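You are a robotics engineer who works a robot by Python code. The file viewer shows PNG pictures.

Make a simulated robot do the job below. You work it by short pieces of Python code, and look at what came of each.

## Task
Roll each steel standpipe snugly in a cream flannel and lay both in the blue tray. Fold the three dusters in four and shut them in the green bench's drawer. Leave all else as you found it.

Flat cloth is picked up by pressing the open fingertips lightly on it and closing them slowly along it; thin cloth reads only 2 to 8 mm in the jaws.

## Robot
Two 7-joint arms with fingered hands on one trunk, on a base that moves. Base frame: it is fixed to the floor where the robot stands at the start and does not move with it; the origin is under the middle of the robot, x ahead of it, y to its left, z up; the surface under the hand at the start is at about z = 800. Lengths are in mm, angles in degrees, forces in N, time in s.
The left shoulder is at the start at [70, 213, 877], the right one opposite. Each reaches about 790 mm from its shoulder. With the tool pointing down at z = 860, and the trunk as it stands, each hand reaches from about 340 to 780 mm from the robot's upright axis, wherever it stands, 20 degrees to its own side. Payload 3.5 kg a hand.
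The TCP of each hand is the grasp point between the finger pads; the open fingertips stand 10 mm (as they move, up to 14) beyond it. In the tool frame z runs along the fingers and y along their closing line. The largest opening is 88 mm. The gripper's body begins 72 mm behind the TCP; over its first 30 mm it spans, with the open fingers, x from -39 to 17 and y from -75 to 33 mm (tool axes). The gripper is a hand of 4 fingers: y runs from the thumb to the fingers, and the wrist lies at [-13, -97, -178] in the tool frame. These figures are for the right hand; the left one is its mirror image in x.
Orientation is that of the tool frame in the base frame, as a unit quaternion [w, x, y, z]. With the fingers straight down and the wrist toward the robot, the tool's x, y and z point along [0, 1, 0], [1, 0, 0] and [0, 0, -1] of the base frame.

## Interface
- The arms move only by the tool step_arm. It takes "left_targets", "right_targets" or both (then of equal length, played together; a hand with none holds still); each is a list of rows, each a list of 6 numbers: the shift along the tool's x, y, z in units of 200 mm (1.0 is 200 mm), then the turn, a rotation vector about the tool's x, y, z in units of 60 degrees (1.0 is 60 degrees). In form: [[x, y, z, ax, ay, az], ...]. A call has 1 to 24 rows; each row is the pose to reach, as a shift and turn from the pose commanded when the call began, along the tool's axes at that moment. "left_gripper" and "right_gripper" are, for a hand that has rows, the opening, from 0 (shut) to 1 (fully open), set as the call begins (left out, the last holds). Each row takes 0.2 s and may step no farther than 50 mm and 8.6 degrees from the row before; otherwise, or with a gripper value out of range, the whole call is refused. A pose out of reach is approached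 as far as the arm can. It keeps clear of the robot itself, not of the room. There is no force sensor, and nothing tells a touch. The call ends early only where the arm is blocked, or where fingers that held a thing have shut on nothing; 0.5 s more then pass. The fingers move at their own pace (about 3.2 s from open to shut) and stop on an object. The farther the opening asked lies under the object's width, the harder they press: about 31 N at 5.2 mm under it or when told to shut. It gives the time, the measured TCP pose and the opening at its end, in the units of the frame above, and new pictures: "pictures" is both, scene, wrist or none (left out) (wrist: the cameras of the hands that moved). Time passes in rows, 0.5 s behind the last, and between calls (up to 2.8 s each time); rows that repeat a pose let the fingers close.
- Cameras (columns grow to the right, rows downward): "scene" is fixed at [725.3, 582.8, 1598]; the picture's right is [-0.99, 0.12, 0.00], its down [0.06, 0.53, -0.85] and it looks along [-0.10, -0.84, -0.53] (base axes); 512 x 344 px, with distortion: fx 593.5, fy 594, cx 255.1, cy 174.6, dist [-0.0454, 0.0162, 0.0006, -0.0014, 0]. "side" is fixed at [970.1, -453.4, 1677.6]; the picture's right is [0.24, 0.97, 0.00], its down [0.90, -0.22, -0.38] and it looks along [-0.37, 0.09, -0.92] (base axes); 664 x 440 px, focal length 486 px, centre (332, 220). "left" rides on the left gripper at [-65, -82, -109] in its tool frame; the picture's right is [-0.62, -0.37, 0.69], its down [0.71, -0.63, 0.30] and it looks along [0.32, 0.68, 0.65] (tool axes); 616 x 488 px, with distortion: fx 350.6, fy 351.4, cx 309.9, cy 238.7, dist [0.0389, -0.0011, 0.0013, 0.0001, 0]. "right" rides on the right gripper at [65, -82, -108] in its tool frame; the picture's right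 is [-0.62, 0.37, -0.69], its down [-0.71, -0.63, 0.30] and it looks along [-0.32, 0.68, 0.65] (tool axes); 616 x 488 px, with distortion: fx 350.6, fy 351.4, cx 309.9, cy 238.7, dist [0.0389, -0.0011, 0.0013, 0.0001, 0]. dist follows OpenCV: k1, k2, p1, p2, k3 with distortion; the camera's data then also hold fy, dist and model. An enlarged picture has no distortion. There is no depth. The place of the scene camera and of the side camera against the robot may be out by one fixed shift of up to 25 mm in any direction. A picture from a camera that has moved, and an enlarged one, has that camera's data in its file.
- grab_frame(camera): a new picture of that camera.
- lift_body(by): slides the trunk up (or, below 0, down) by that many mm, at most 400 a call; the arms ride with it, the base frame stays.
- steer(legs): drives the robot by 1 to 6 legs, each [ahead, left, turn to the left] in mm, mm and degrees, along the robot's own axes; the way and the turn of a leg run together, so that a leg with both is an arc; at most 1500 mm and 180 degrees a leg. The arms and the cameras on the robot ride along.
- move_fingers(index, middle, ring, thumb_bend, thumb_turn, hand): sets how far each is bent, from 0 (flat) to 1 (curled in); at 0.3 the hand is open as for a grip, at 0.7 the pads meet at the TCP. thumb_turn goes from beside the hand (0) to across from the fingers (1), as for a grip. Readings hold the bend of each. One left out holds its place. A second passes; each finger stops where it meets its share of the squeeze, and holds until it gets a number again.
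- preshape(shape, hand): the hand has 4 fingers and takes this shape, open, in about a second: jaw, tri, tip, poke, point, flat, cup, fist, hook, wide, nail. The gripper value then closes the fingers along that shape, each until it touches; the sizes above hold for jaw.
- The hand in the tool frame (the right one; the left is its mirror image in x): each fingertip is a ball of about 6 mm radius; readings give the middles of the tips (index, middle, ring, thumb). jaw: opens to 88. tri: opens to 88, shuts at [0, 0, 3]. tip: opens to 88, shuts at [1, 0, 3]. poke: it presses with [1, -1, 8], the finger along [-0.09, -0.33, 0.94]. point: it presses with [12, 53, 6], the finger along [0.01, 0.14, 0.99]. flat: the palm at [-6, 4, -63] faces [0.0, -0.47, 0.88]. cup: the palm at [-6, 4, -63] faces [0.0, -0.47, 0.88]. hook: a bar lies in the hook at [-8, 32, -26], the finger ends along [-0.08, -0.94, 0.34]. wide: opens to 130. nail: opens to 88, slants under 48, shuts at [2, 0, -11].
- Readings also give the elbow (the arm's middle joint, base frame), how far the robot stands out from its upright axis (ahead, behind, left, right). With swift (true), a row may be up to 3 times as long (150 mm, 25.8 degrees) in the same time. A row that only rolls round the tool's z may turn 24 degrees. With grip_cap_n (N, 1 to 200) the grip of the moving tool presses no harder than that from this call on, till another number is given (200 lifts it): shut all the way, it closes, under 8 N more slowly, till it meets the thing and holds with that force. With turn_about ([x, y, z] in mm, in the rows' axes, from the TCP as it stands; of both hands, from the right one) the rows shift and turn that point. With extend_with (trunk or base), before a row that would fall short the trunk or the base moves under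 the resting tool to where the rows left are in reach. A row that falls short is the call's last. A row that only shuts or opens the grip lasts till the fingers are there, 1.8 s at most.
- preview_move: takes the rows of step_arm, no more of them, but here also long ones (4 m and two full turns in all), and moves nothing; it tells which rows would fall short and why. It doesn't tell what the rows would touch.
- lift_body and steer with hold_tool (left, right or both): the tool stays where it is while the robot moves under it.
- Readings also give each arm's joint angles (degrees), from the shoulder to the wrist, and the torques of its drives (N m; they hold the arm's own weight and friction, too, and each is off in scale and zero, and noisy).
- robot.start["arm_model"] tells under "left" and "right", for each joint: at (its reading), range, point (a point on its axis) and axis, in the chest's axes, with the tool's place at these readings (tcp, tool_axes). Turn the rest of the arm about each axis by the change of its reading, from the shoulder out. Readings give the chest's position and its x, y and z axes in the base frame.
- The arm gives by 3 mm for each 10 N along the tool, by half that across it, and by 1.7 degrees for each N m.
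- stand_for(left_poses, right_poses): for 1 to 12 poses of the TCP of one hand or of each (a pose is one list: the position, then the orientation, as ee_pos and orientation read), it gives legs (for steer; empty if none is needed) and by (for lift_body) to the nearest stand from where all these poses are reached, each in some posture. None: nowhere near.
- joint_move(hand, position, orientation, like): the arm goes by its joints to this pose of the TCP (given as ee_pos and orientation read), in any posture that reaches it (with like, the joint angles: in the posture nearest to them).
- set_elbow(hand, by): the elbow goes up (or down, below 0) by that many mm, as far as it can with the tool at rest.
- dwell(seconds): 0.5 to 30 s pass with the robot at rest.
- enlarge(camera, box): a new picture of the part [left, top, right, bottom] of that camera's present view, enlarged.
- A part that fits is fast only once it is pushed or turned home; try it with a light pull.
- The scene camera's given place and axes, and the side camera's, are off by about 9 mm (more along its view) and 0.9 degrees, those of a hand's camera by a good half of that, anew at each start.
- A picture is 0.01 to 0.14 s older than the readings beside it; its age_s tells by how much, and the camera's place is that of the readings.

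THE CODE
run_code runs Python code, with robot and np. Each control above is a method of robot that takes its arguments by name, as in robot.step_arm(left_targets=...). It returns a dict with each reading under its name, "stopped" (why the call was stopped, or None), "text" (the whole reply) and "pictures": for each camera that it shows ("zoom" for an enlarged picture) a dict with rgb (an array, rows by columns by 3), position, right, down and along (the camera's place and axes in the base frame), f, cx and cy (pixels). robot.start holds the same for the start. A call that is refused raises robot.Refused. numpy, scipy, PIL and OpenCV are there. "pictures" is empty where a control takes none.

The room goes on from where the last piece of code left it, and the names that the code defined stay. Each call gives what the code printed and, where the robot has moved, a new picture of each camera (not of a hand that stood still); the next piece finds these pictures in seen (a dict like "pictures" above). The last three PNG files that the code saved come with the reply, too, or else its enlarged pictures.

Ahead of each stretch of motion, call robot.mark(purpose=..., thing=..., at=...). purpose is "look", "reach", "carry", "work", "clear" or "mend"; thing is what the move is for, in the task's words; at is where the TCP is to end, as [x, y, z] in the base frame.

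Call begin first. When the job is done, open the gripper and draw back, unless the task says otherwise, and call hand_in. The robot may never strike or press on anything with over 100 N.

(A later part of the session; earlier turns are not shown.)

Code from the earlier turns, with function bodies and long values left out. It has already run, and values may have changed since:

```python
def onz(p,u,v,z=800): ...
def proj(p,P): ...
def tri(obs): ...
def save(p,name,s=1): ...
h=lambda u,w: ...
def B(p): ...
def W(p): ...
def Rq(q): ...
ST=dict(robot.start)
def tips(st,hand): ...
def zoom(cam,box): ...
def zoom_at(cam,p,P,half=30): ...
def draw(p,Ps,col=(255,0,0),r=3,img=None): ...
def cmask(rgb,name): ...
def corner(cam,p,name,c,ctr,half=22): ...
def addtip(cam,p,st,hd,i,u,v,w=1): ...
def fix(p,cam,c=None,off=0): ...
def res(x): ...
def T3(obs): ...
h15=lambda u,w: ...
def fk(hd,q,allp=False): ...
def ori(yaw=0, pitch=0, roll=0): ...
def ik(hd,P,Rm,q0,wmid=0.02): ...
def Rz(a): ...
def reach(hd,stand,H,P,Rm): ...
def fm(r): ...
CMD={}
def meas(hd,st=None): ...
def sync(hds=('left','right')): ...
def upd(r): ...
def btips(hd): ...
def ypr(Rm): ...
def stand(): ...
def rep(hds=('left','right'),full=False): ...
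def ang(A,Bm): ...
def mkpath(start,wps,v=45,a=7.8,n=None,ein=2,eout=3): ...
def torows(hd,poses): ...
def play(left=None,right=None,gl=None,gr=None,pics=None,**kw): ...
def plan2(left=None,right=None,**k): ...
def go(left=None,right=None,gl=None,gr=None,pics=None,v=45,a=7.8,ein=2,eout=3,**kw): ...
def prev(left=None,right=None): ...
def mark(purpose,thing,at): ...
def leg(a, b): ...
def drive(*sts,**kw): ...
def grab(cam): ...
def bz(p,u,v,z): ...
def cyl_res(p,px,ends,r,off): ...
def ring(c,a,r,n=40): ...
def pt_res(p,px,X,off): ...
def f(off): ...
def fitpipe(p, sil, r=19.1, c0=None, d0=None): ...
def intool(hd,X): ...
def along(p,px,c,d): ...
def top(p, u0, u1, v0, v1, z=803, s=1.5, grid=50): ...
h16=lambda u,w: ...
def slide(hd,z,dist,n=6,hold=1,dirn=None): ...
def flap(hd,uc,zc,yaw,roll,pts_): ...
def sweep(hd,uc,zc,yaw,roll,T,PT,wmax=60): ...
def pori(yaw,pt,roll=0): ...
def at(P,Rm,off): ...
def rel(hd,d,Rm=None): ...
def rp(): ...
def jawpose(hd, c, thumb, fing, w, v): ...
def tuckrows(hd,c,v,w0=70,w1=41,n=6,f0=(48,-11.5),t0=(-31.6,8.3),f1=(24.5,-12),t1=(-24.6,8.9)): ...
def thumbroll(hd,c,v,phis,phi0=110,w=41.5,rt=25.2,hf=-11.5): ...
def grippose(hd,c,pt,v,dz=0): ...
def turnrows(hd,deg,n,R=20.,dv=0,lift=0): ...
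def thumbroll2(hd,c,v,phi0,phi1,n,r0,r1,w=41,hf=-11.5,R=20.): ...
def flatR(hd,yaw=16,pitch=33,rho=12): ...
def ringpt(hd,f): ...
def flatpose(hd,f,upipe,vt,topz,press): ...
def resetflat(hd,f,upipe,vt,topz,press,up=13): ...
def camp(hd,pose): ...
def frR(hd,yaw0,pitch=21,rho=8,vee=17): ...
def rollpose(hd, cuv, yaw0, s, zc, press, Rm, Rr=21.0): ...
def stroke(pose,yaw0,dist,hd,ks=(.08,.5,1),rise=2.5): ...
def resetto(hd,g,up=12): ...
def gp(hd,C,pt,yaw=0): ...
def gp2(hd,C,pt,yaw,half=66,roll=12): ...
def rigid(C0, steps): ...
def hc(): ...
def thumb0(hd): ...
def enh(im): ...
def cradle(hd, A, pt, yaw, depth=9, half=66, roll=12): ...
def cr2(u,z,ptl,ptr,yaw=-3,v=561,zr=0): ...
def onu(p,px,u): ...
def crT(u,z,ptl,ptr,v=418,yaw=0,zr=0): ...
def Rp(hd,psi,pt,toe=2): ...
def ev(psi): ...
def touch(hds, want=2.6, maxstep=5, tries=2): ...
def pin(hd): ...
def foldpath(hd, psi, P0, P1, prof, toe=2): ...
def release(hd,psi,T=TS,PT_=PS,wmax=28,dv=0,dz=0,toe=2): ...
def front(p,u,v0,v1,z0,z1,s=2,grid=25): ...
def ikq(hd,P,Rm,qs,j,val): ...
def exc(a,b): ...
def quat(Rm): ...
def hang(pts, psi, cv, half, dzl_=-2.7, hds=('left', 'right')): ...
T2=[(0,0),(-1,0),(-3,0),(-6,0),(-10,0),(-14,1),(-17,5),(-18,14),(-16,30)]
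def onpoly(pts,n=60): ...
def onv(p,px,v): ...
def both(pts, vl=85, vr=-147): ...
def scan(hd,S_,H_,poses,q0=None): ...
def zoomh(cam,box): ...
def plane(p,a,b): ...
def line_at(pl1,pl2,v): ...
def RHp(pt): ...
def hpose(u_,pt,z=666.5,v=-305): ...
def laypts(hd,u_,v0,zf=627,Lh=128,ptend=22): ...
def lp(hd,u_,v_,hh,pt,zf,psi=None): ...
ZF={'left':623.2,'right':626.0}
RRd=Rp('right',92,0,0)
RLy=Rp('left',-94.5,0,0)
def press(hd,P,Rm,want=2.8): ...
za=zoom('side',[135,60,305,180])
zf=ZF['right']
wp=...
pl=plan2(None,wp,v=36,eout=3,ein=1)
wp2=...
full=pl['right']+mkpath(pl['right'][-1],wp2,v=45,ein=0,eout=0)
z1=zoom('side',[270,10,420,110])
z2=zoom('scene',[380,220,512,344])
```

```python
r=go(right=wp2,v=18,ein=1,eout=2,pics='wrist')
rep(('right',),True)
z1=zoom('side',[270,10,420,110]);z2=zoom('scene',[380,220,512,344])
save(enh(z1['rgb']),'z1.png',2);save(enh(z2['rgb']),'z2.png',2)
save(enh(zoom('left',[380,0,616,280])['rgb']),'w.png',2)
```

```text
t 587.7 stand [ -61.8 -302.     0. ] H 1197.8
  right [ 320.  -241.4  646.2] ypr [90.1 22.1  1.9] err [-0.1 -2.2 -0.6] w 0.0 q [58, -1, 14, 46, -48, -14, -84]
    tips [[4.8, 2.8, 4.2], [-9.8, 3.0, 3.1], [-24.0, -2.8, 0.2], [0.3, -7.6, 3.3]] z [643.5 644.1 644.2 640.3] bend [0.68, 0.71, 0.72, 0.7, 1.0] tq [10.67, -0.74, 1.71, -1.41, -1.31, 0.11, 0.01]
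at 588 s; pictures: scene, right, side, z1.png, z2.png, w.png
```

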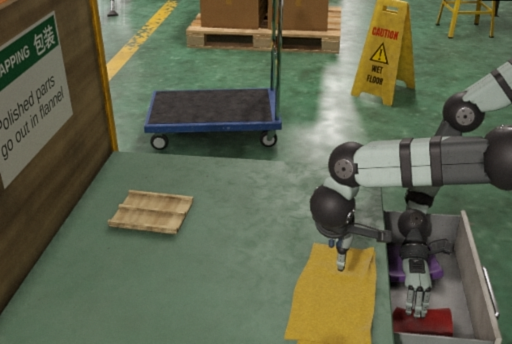

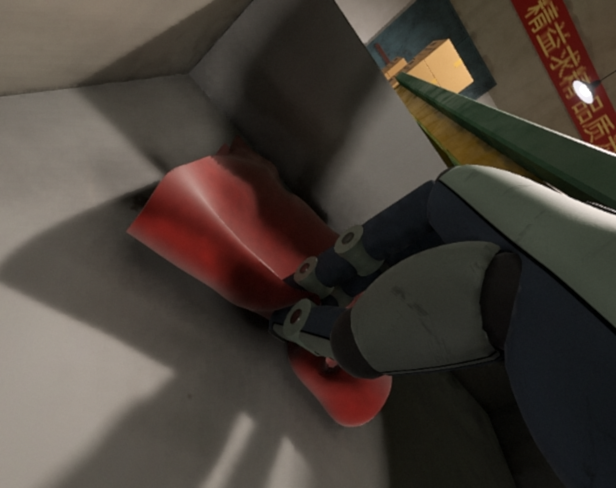

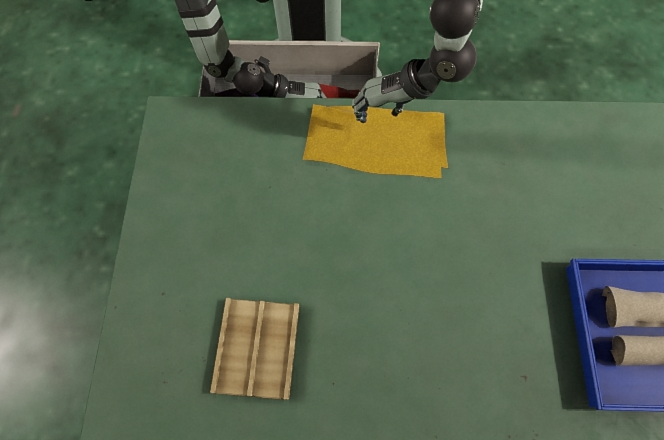

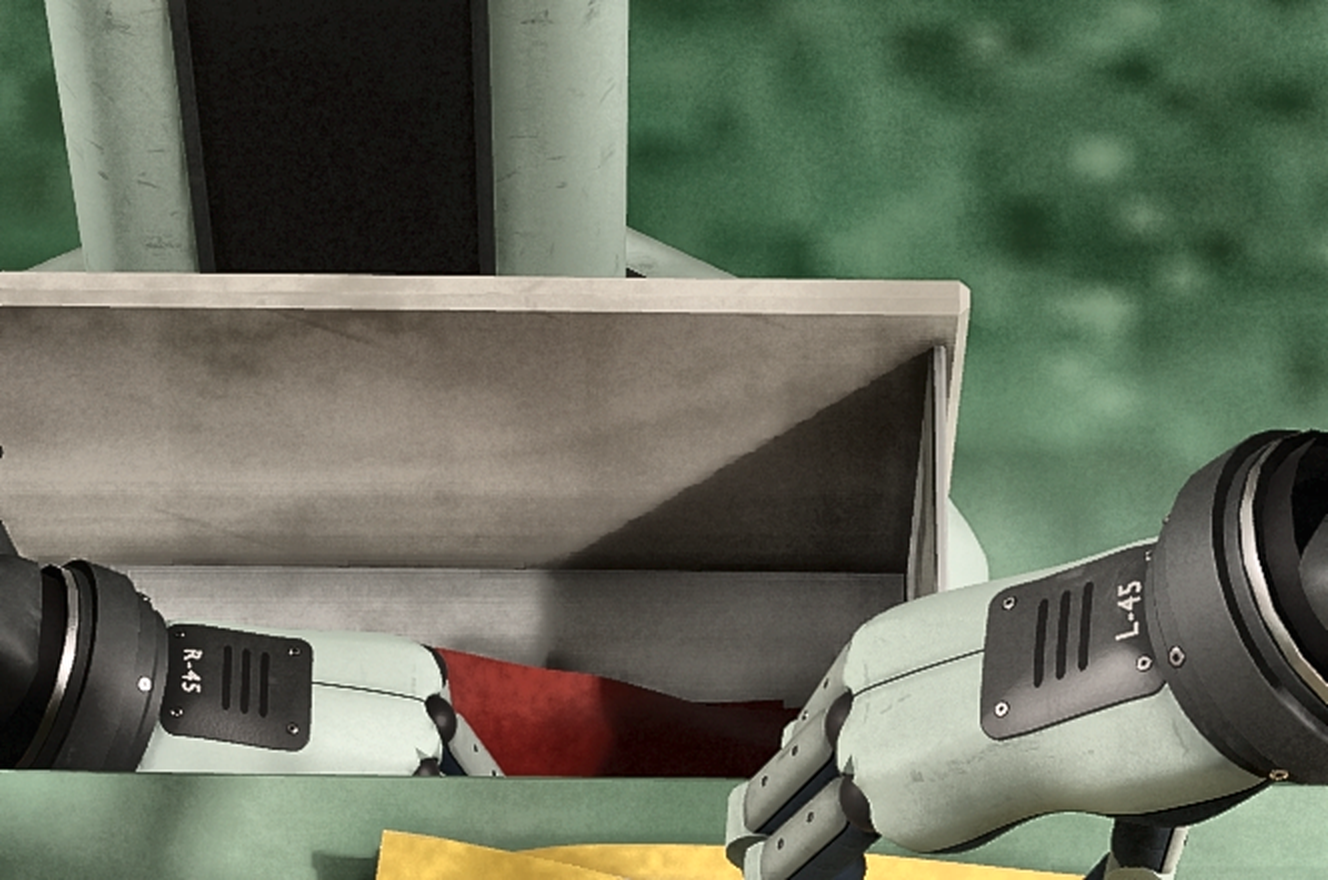

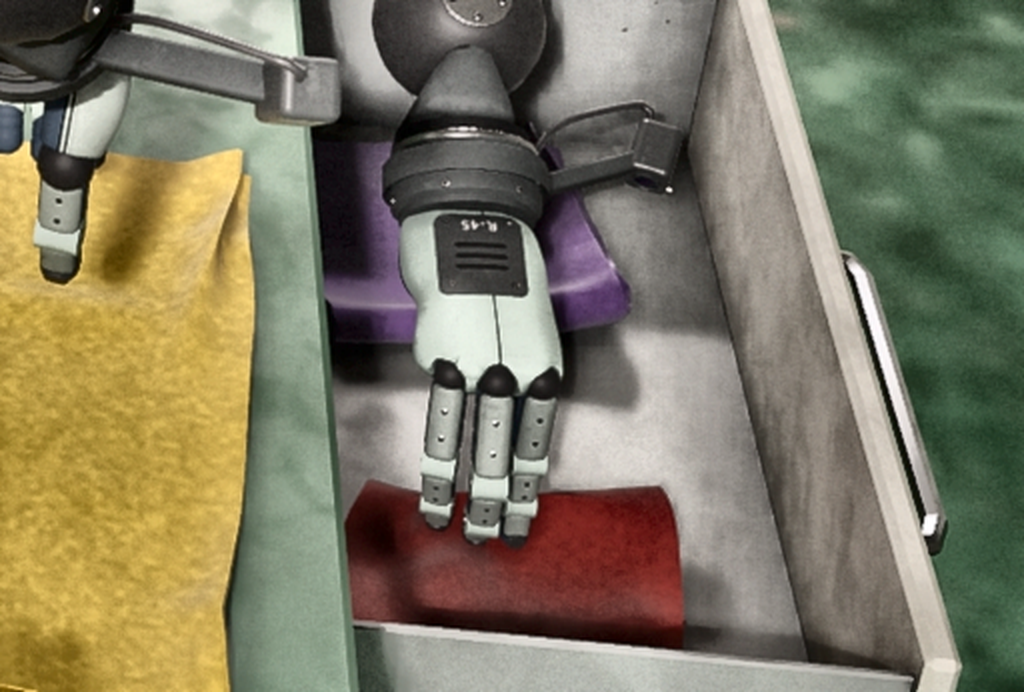

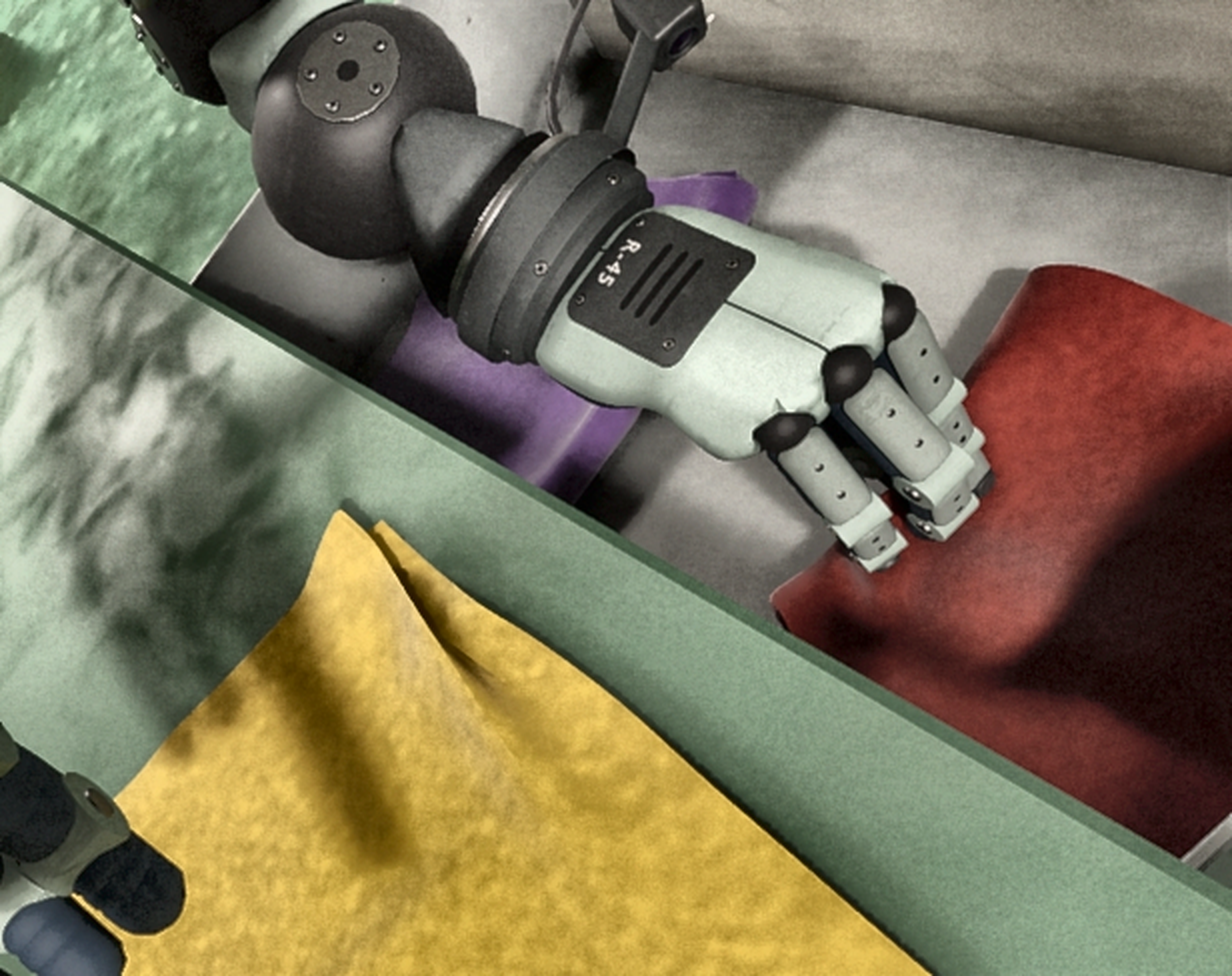

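```python
Rr_=release('right',90,T2,[21,19,16,13,11,10,9,8,6],wmax=26,toe=0,dz=-3.5)
mark('clear','red duster',(318,-290,770))
R2=mkpath(Rr_[-1],[((318,-280,720),Rp('right',90,4,0)),((316,-300,775),Rp('right',85,2,0))],v=30,ein=0,eout=1)
r=play(None,Rr_+R2,gr=26,pics='wrist')
rep(('right',))
save(enh(r['pictures']['right']['rgb']),'w.png',2)
z2=zoom('scene',[380,220,512,344]);save(enh(z2['rgb']),'z2.png',2)
zb=zoom('side',[290,65,460,195]);im=draw(zb,tips(ST,'left'),img=enh(zb['rgb']),r=12);save(im,'z1.png',2)
```

```text
t 591.3 stand [ -61.8 -302.     0. ] H 1196.6
  right [ 315.6 -301.9  774.7] ypr [85.   1.8  1.9] err [-0.4 -1.9 -0.3] w 27.2 q [102, -5, 8, 102, -32, 7, -80]
at 591 s; pictures: scene, right, side, w.png, z2.png, z1.png
```

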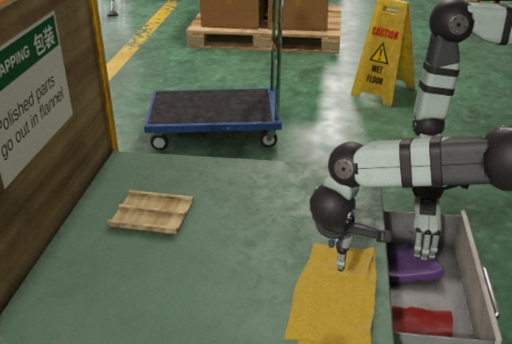

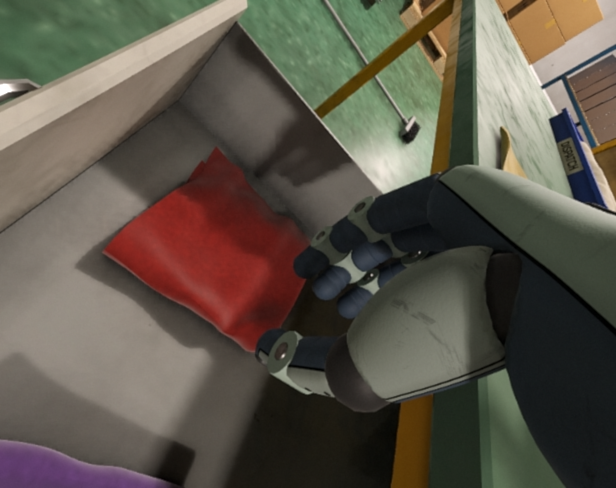

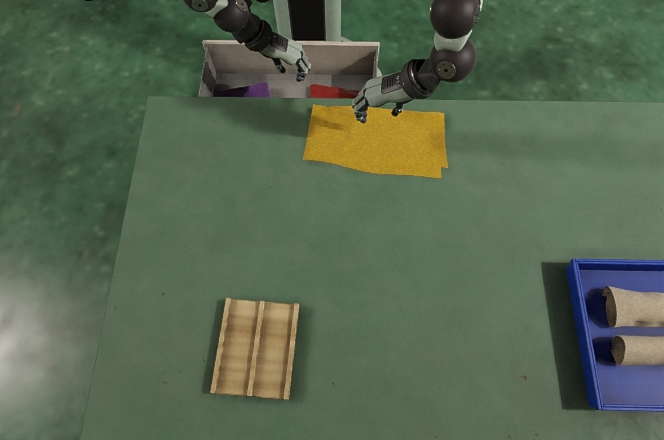

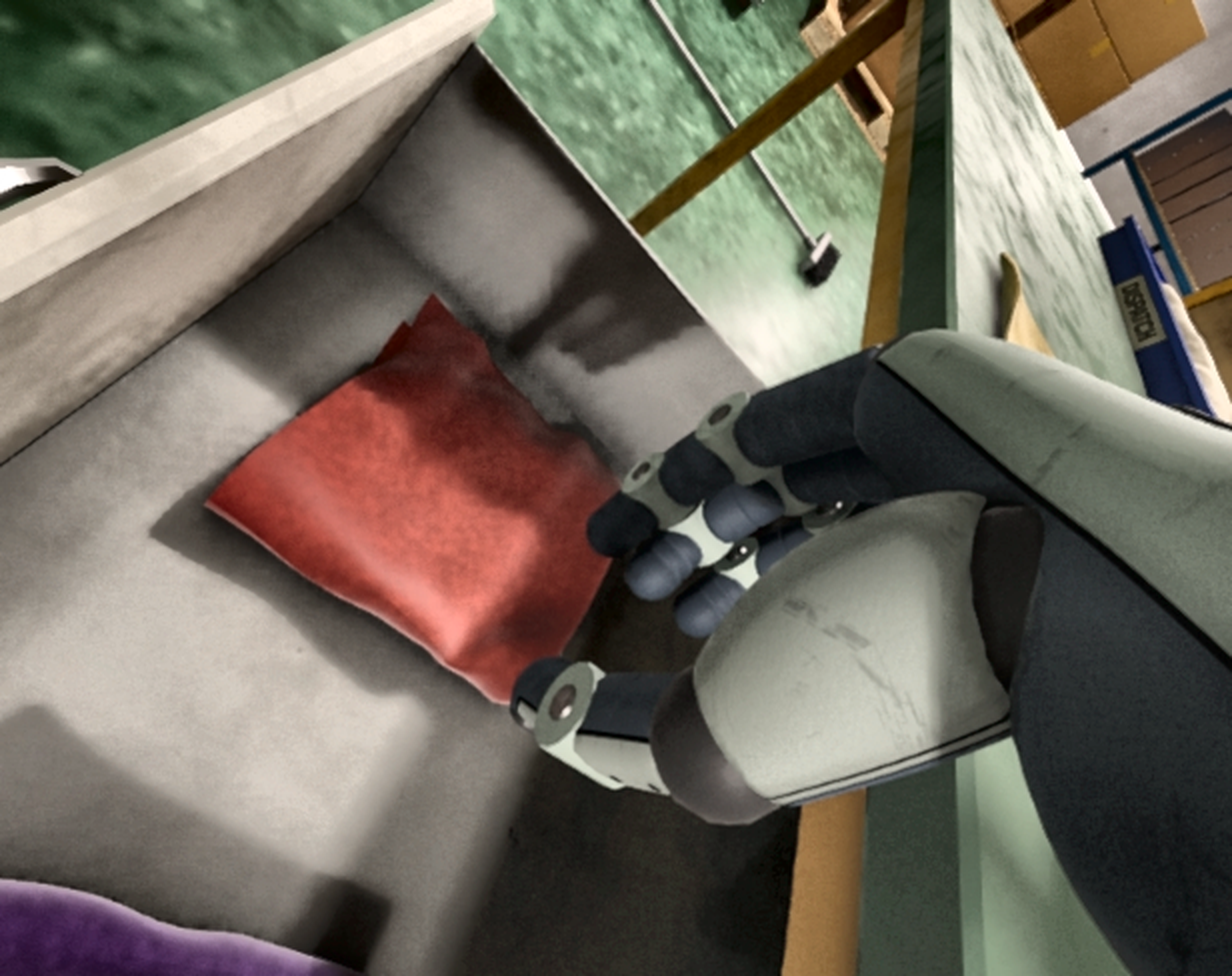

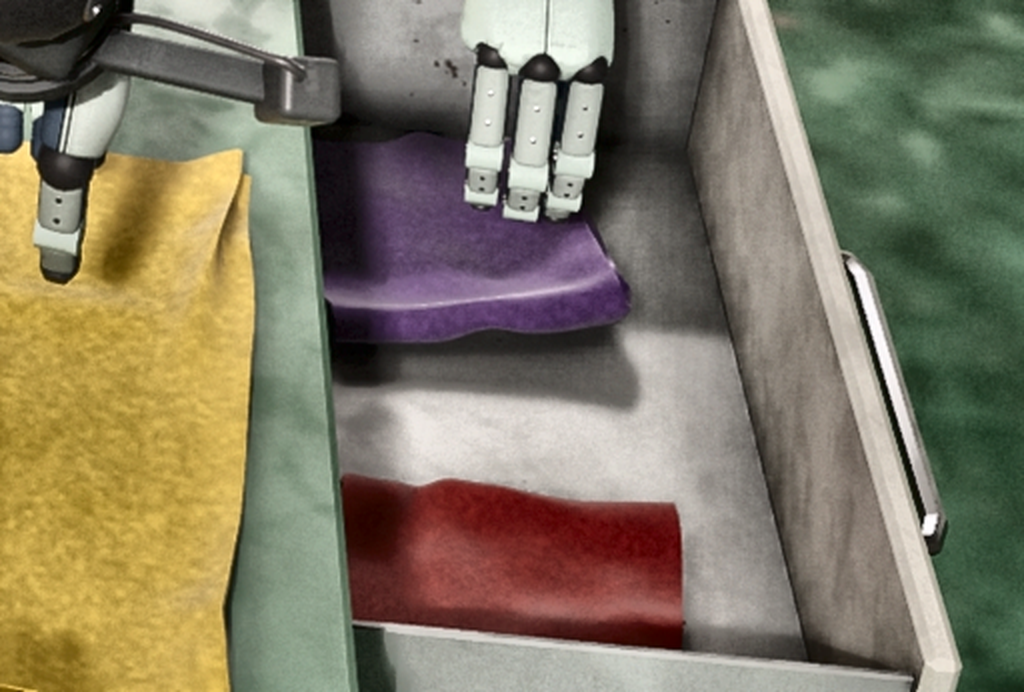

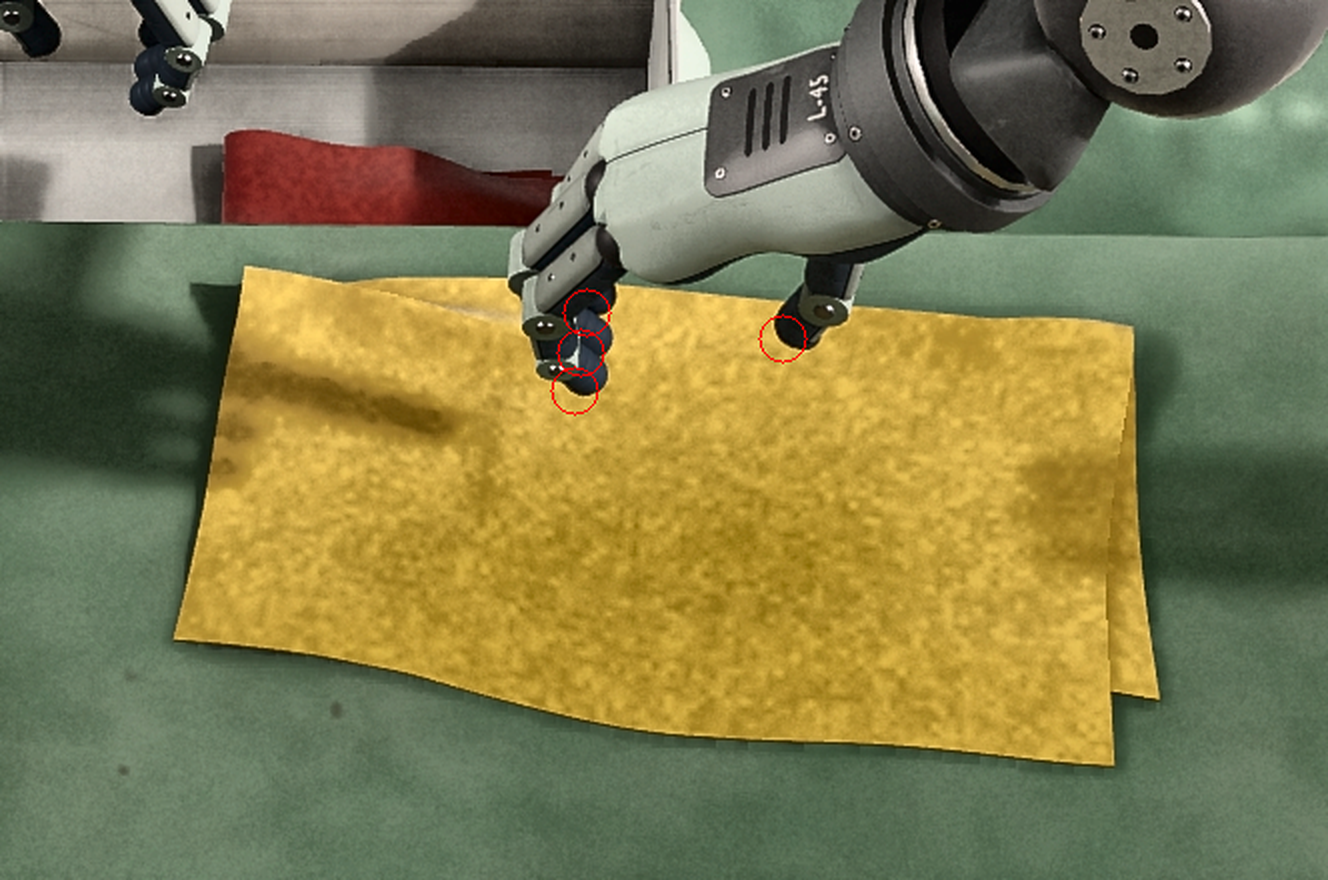

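```python
print([bz(z2,*h(*p),632) for p in [(628,318),(480,330),(345,342)]],[bz(z2,*h(*p),650) for p in [(678,505),(445,480),(345,477)]])
PY=np.array([507,-110.5,805.5])
mark('reach','yellow duster',PY)
R=[((322,-440,850),Rp('right',55,5,0)),((345,-570,885),Rp('right',20,10,0))]
pl=plan2([(PY,RLy)],R,v=38,ein=1,eout=4)
r=play(pl['left'],pl['right'])
rep()
for k in range(3):
    e=(meas('left')[0]-CMD['left'][0])[2];print('give',e)
    if e>=2.3: break
    play(left=[rel('left',[0,0,-(2.8 if e<1 else 3.4-e)])])
if 2<e<7:
    play(left=[CMD['left']],gl=0)
    rep(('left',),True)
    mark('work','yellow duster',PY+[0,0,115])
    r=go(left=[(PY+[0,0,115],RLy)],v=20,pics='wrist')
    rep(('left',),True)
zb=zoom('side',[290,45,460,195]);save(enh(zb['rgb']),'z1.png',2)
z2=zoom('scene',[270,200,420,344]);save(enh(z2['rgb']),'z2.png',2)
```

```text
[array([ 252.5, -383.5,  632. ]), array([ 317.3, -366.6,  632. ]), array([ 375.9, -350.5,  632. ])] [array([ 252.4, -251.5,  650. ]), array([ 343.7, -252.6,  650. ]), array([ 383.6, -248.7,  650. ])]
t 594.9 stand [ -61.8 -302.     0. ] H 1197.4
  left [ 507.5 -112.3  808.5] ypr [-94.5  -0.1  -1.8] err [ 0.5 -1.8  3. ] w 44.5 q [81, 18, 58, 32, 43, -58, -148]
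  right [ 345.  -570.3  885. ] ypr [20.1 10.1  1.7] err [ 0.  -0.3 -0. ] w 27.2 q [126, 36, -22, 131, -46, 28, -79]
give 3.0
t 597.9 stand [ -61.8 -302.     0. ] H 1197.3
  left [ 508.2 -112.4  809.2] ypr [-94.7  -0.   -1.8] err [ 1.2 -1.9  3.7] w 0.0 q [81, 18, 58, 32, 43, -58, -148]
    tips [[-5.6, 1.0, 3.2], [9.7, 1.6, 3.1], [23.0, 0.2, -0.4], [0.9, -12.1, 3.0]] z [806.2 805.8 808.9 806.2] bend [0.7, 0.71, 0.71, 0.69, 1.0] tq [12.99, -0.09, 1.6, -1.05, -0.04, 0.36, -0.06]
t 600.6 stand [ -61.8 -302.     0. ] H 1197.2
  left [ 508.2 -110.9  920.6] ypr [-94.5   0.   -2.1] err [ 1.2 -0.4  0.1] w 0.0 q [96, 26, 62, 51, 54, -54, -145]
    tips [[-5.6, 1.0, 3.2], [9.0, 2.0, 3.5], [23.0, 0.2, -0.4], [-0.2, -11.3, 2.7]] z [917.6 916.8 920.2 917.9] bend [0.7, 0.71, 0.71, 0.68, 1.0] tq [17.26, -1.14, 4.63, -2.42, -0.52, -0.61, 0.0]
at 601 s; pictures: scene, right, left, side, z1.png, z2.png
```

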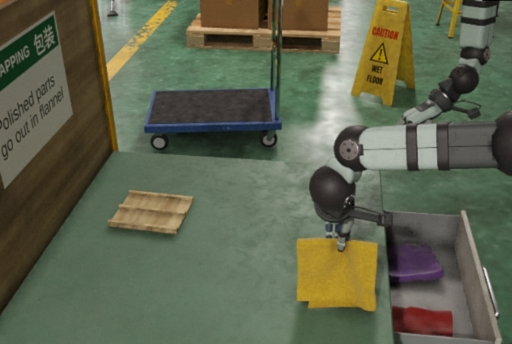

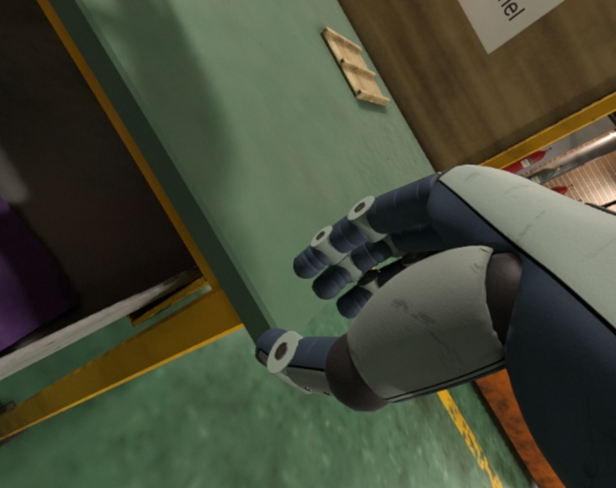

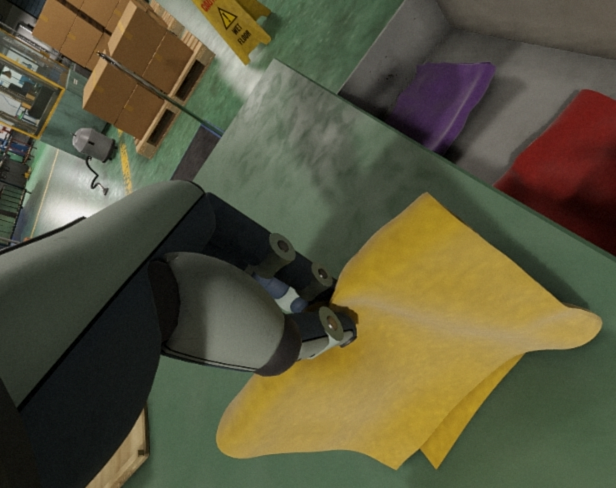

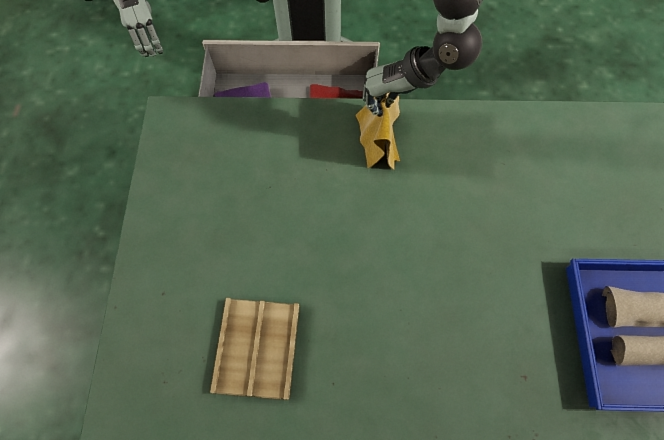

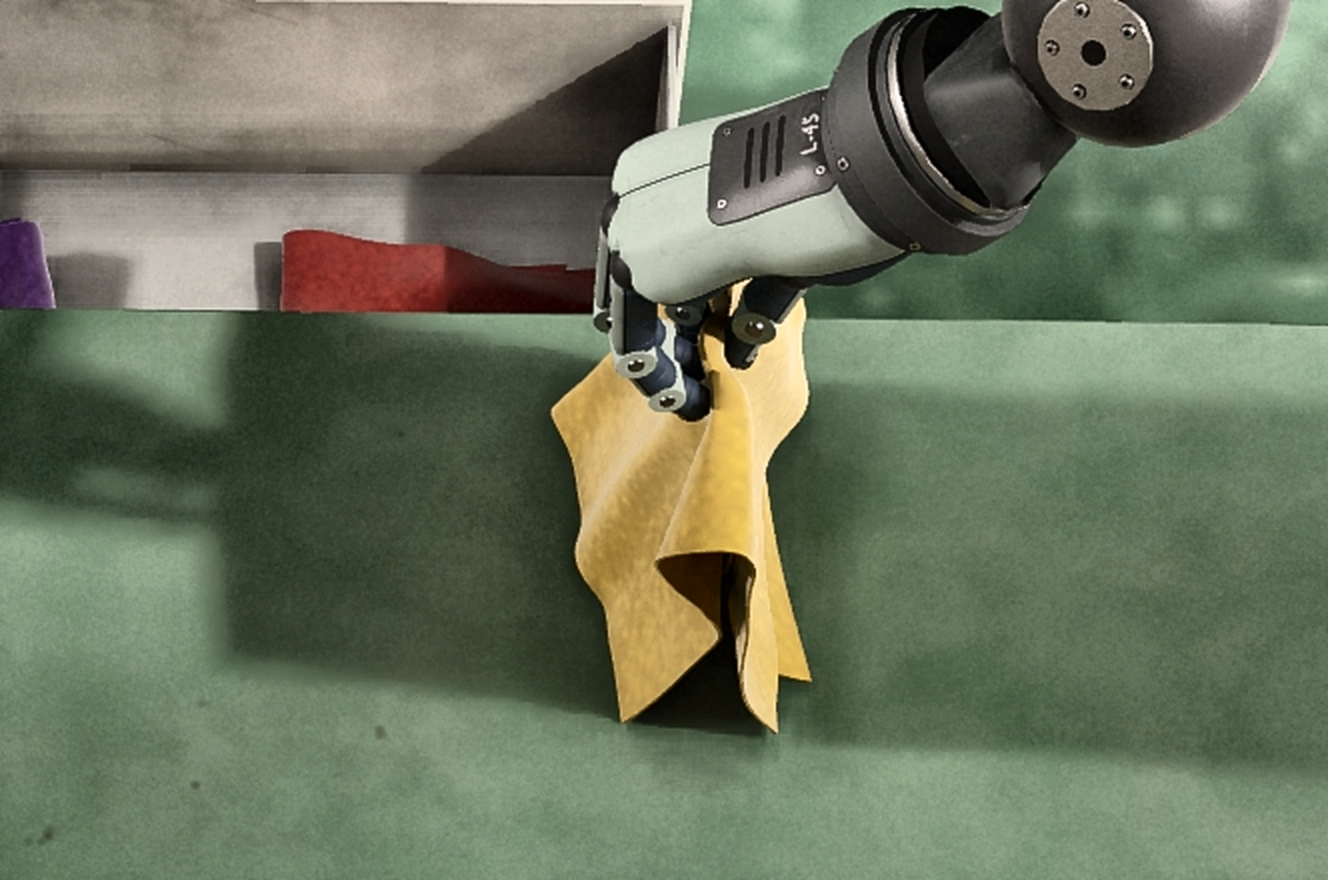

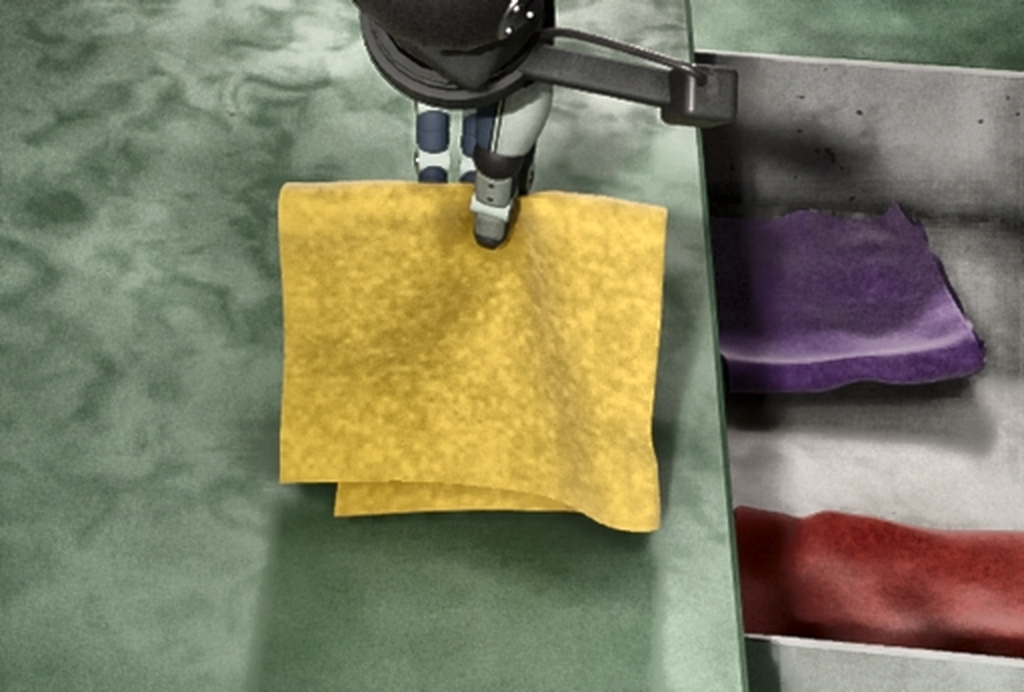

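```python
zf=ZF['left']
wp=[((490,-135,968),RLy),((385,-250,970),Rp('left',-92,4,0)),lp('left',320,-335,272,12,zf),lp('left',312,-375,195,20,zf),lp('left',312,-388,158,23,zf)]
wp2=[lp('left',312,-386,139,23,zf),lp('left',312,-366,119,22,zf),lp('left',312,-336,93,21,zf),lp('left',312,-308,59,20,zf),lp('left',312,-284,31,19,zf),lp('left',312,-268,19,18,zf)]
pl=plan2(wp,None,v=36,eout=3,ein=1)
full=pl['left']+mkpath(pl['left'][-1],wp2,v=45,ein=0,eout=0)
t_=robot.preview_move(left_targets=torows('left',full[:24]))['text'];print(t_[:300])
if t_.startswith('every row'):
    mark('carry','yellow duster',wp2[-1][0])
    r=play(pl['left'],None,pics='wrist')
    rep(('left',))
    z1=zoom('side',[200,10,360,110]);z2=zoom('scene',[380,200,512,330])
    save(enh(z1['rgb']),'z1.png',2);save(enh(z2['rgb']),'z2.png',2)
```

```text
every row is in reach
left fingertips at the last pose, as now bent (base frame): [[228.0, -338.0, 643.0], [242.0, -343.0, 643.0], [256.0, -345.0, 644.0], [237.0, -329.0, 639.0]]
t 605.1 stand [ -61.8 -302.     0. ] H 1196.8
  left [ 313.  -387.4  784.8] ypr [-89.8  22.9  -2.1] err [ 0.9 -0.6  0.8] w 0.0 q [58, 26, 81, 92, 17, -8, -129]
at 606 s; pictures: scene, left, side, z1.png, z2.png
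```

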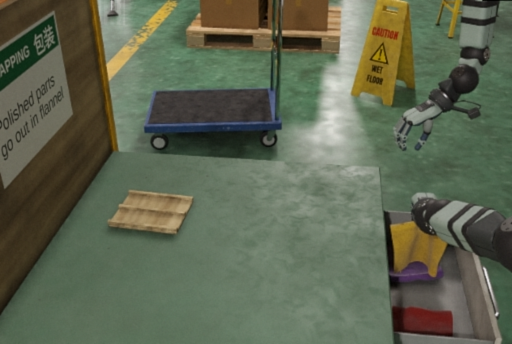

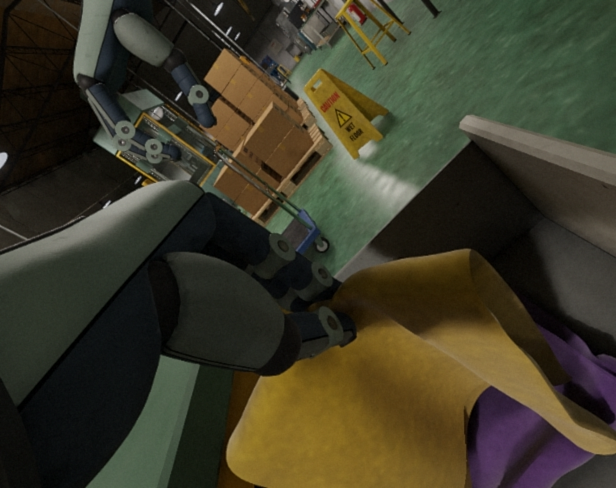

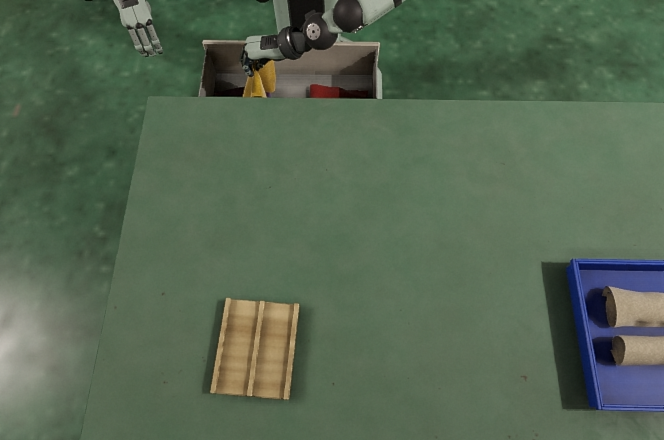

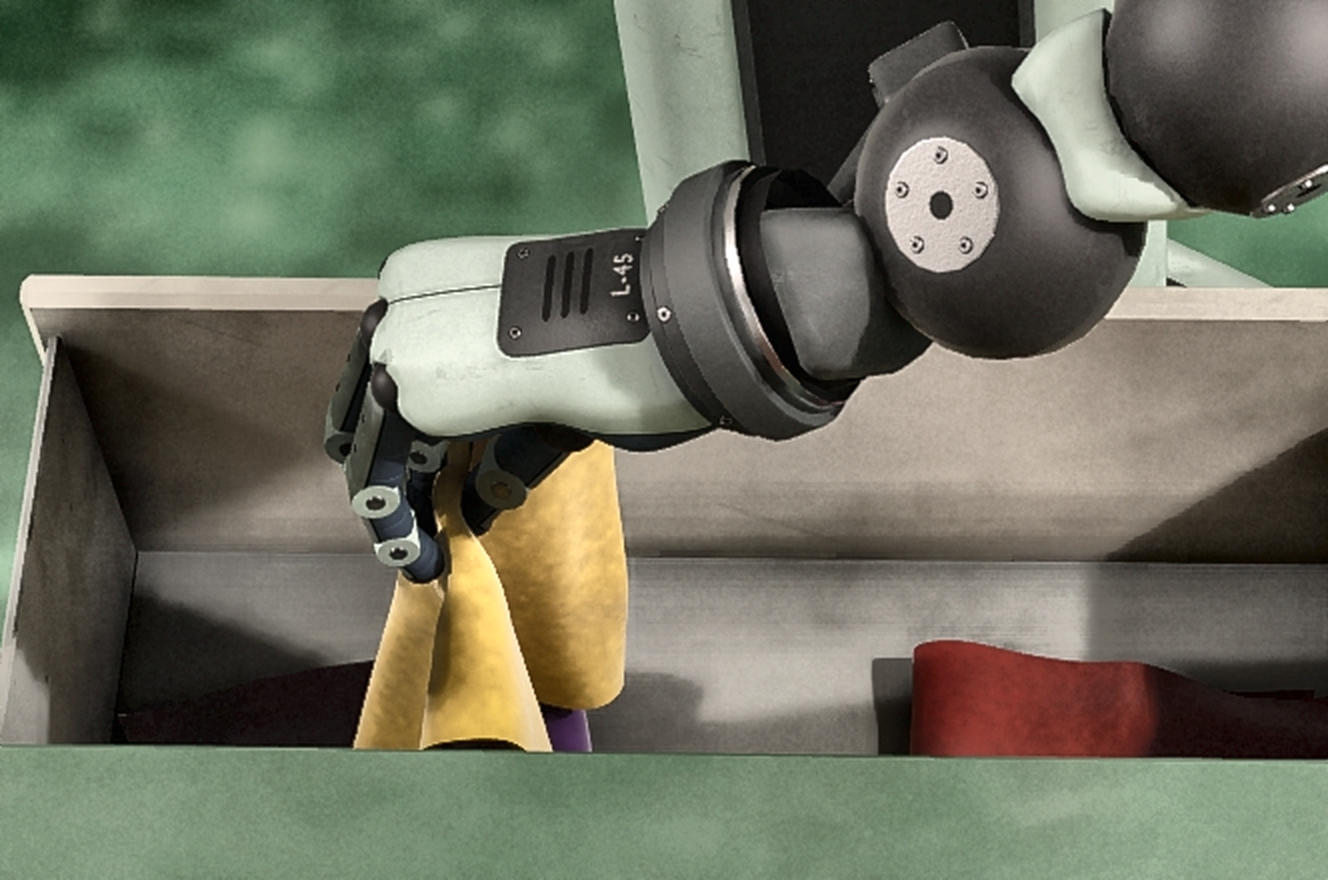

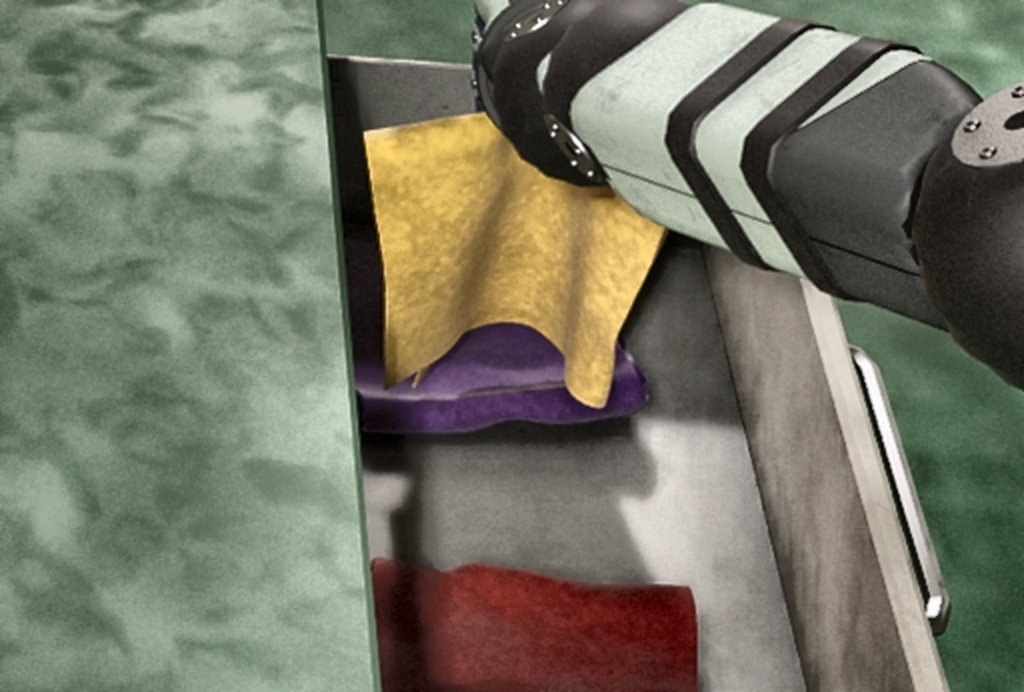

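```python
wp2=[lp('left',312,-380,145,23,zf),lp('left',312,-361,123,22,zf),lp('left',312,-333,95,21,zf),lp('left',312,-306,60,20,zf),lp('left',312,-282,31,19,zf),lp('left',312,-265,19,18,zf)]
r=go(left=wp2,v=18,ein=1,eout=2,pics='wrist')
rep(('left',),True)
z1=zoom('side',[200,10,360,110]);z2=zoom('scene',[380,215,512,344])
save(enh(z1['rgb']),'z1.png',2);save(enh(z2['rgb']),'z2.png',2)
save(enh(grab('right')['rgb']),'w.png',1.5)
```

```text
t 608.3 stand [ -61.8 -302.     0. ] H 1196.9
  left [ 313.1 -264.4  645.4] ypr [-90.3  18.2  -2.1] err [ 1.  -0.3  0.3] w 0.0 q [48, 28, 75, 67, 13, -27, -144]
    tips [[-5.6, 1.0, 3.2], [9.0, 2.0, 3.5], [23.0, 0.2, -0.4], [-0.2, -11.3, 2.7]] z [642.9 642.4 645.  639.3] bend [0.7, 0.71, 0.71, 0.68, 1.0] tq [11.18, 2.48, 4.13, 2.01, -0.64, -0.5, 0.03]
at 609 s; pictures: scene, left, side, z1.png, z2.png, w.png
```

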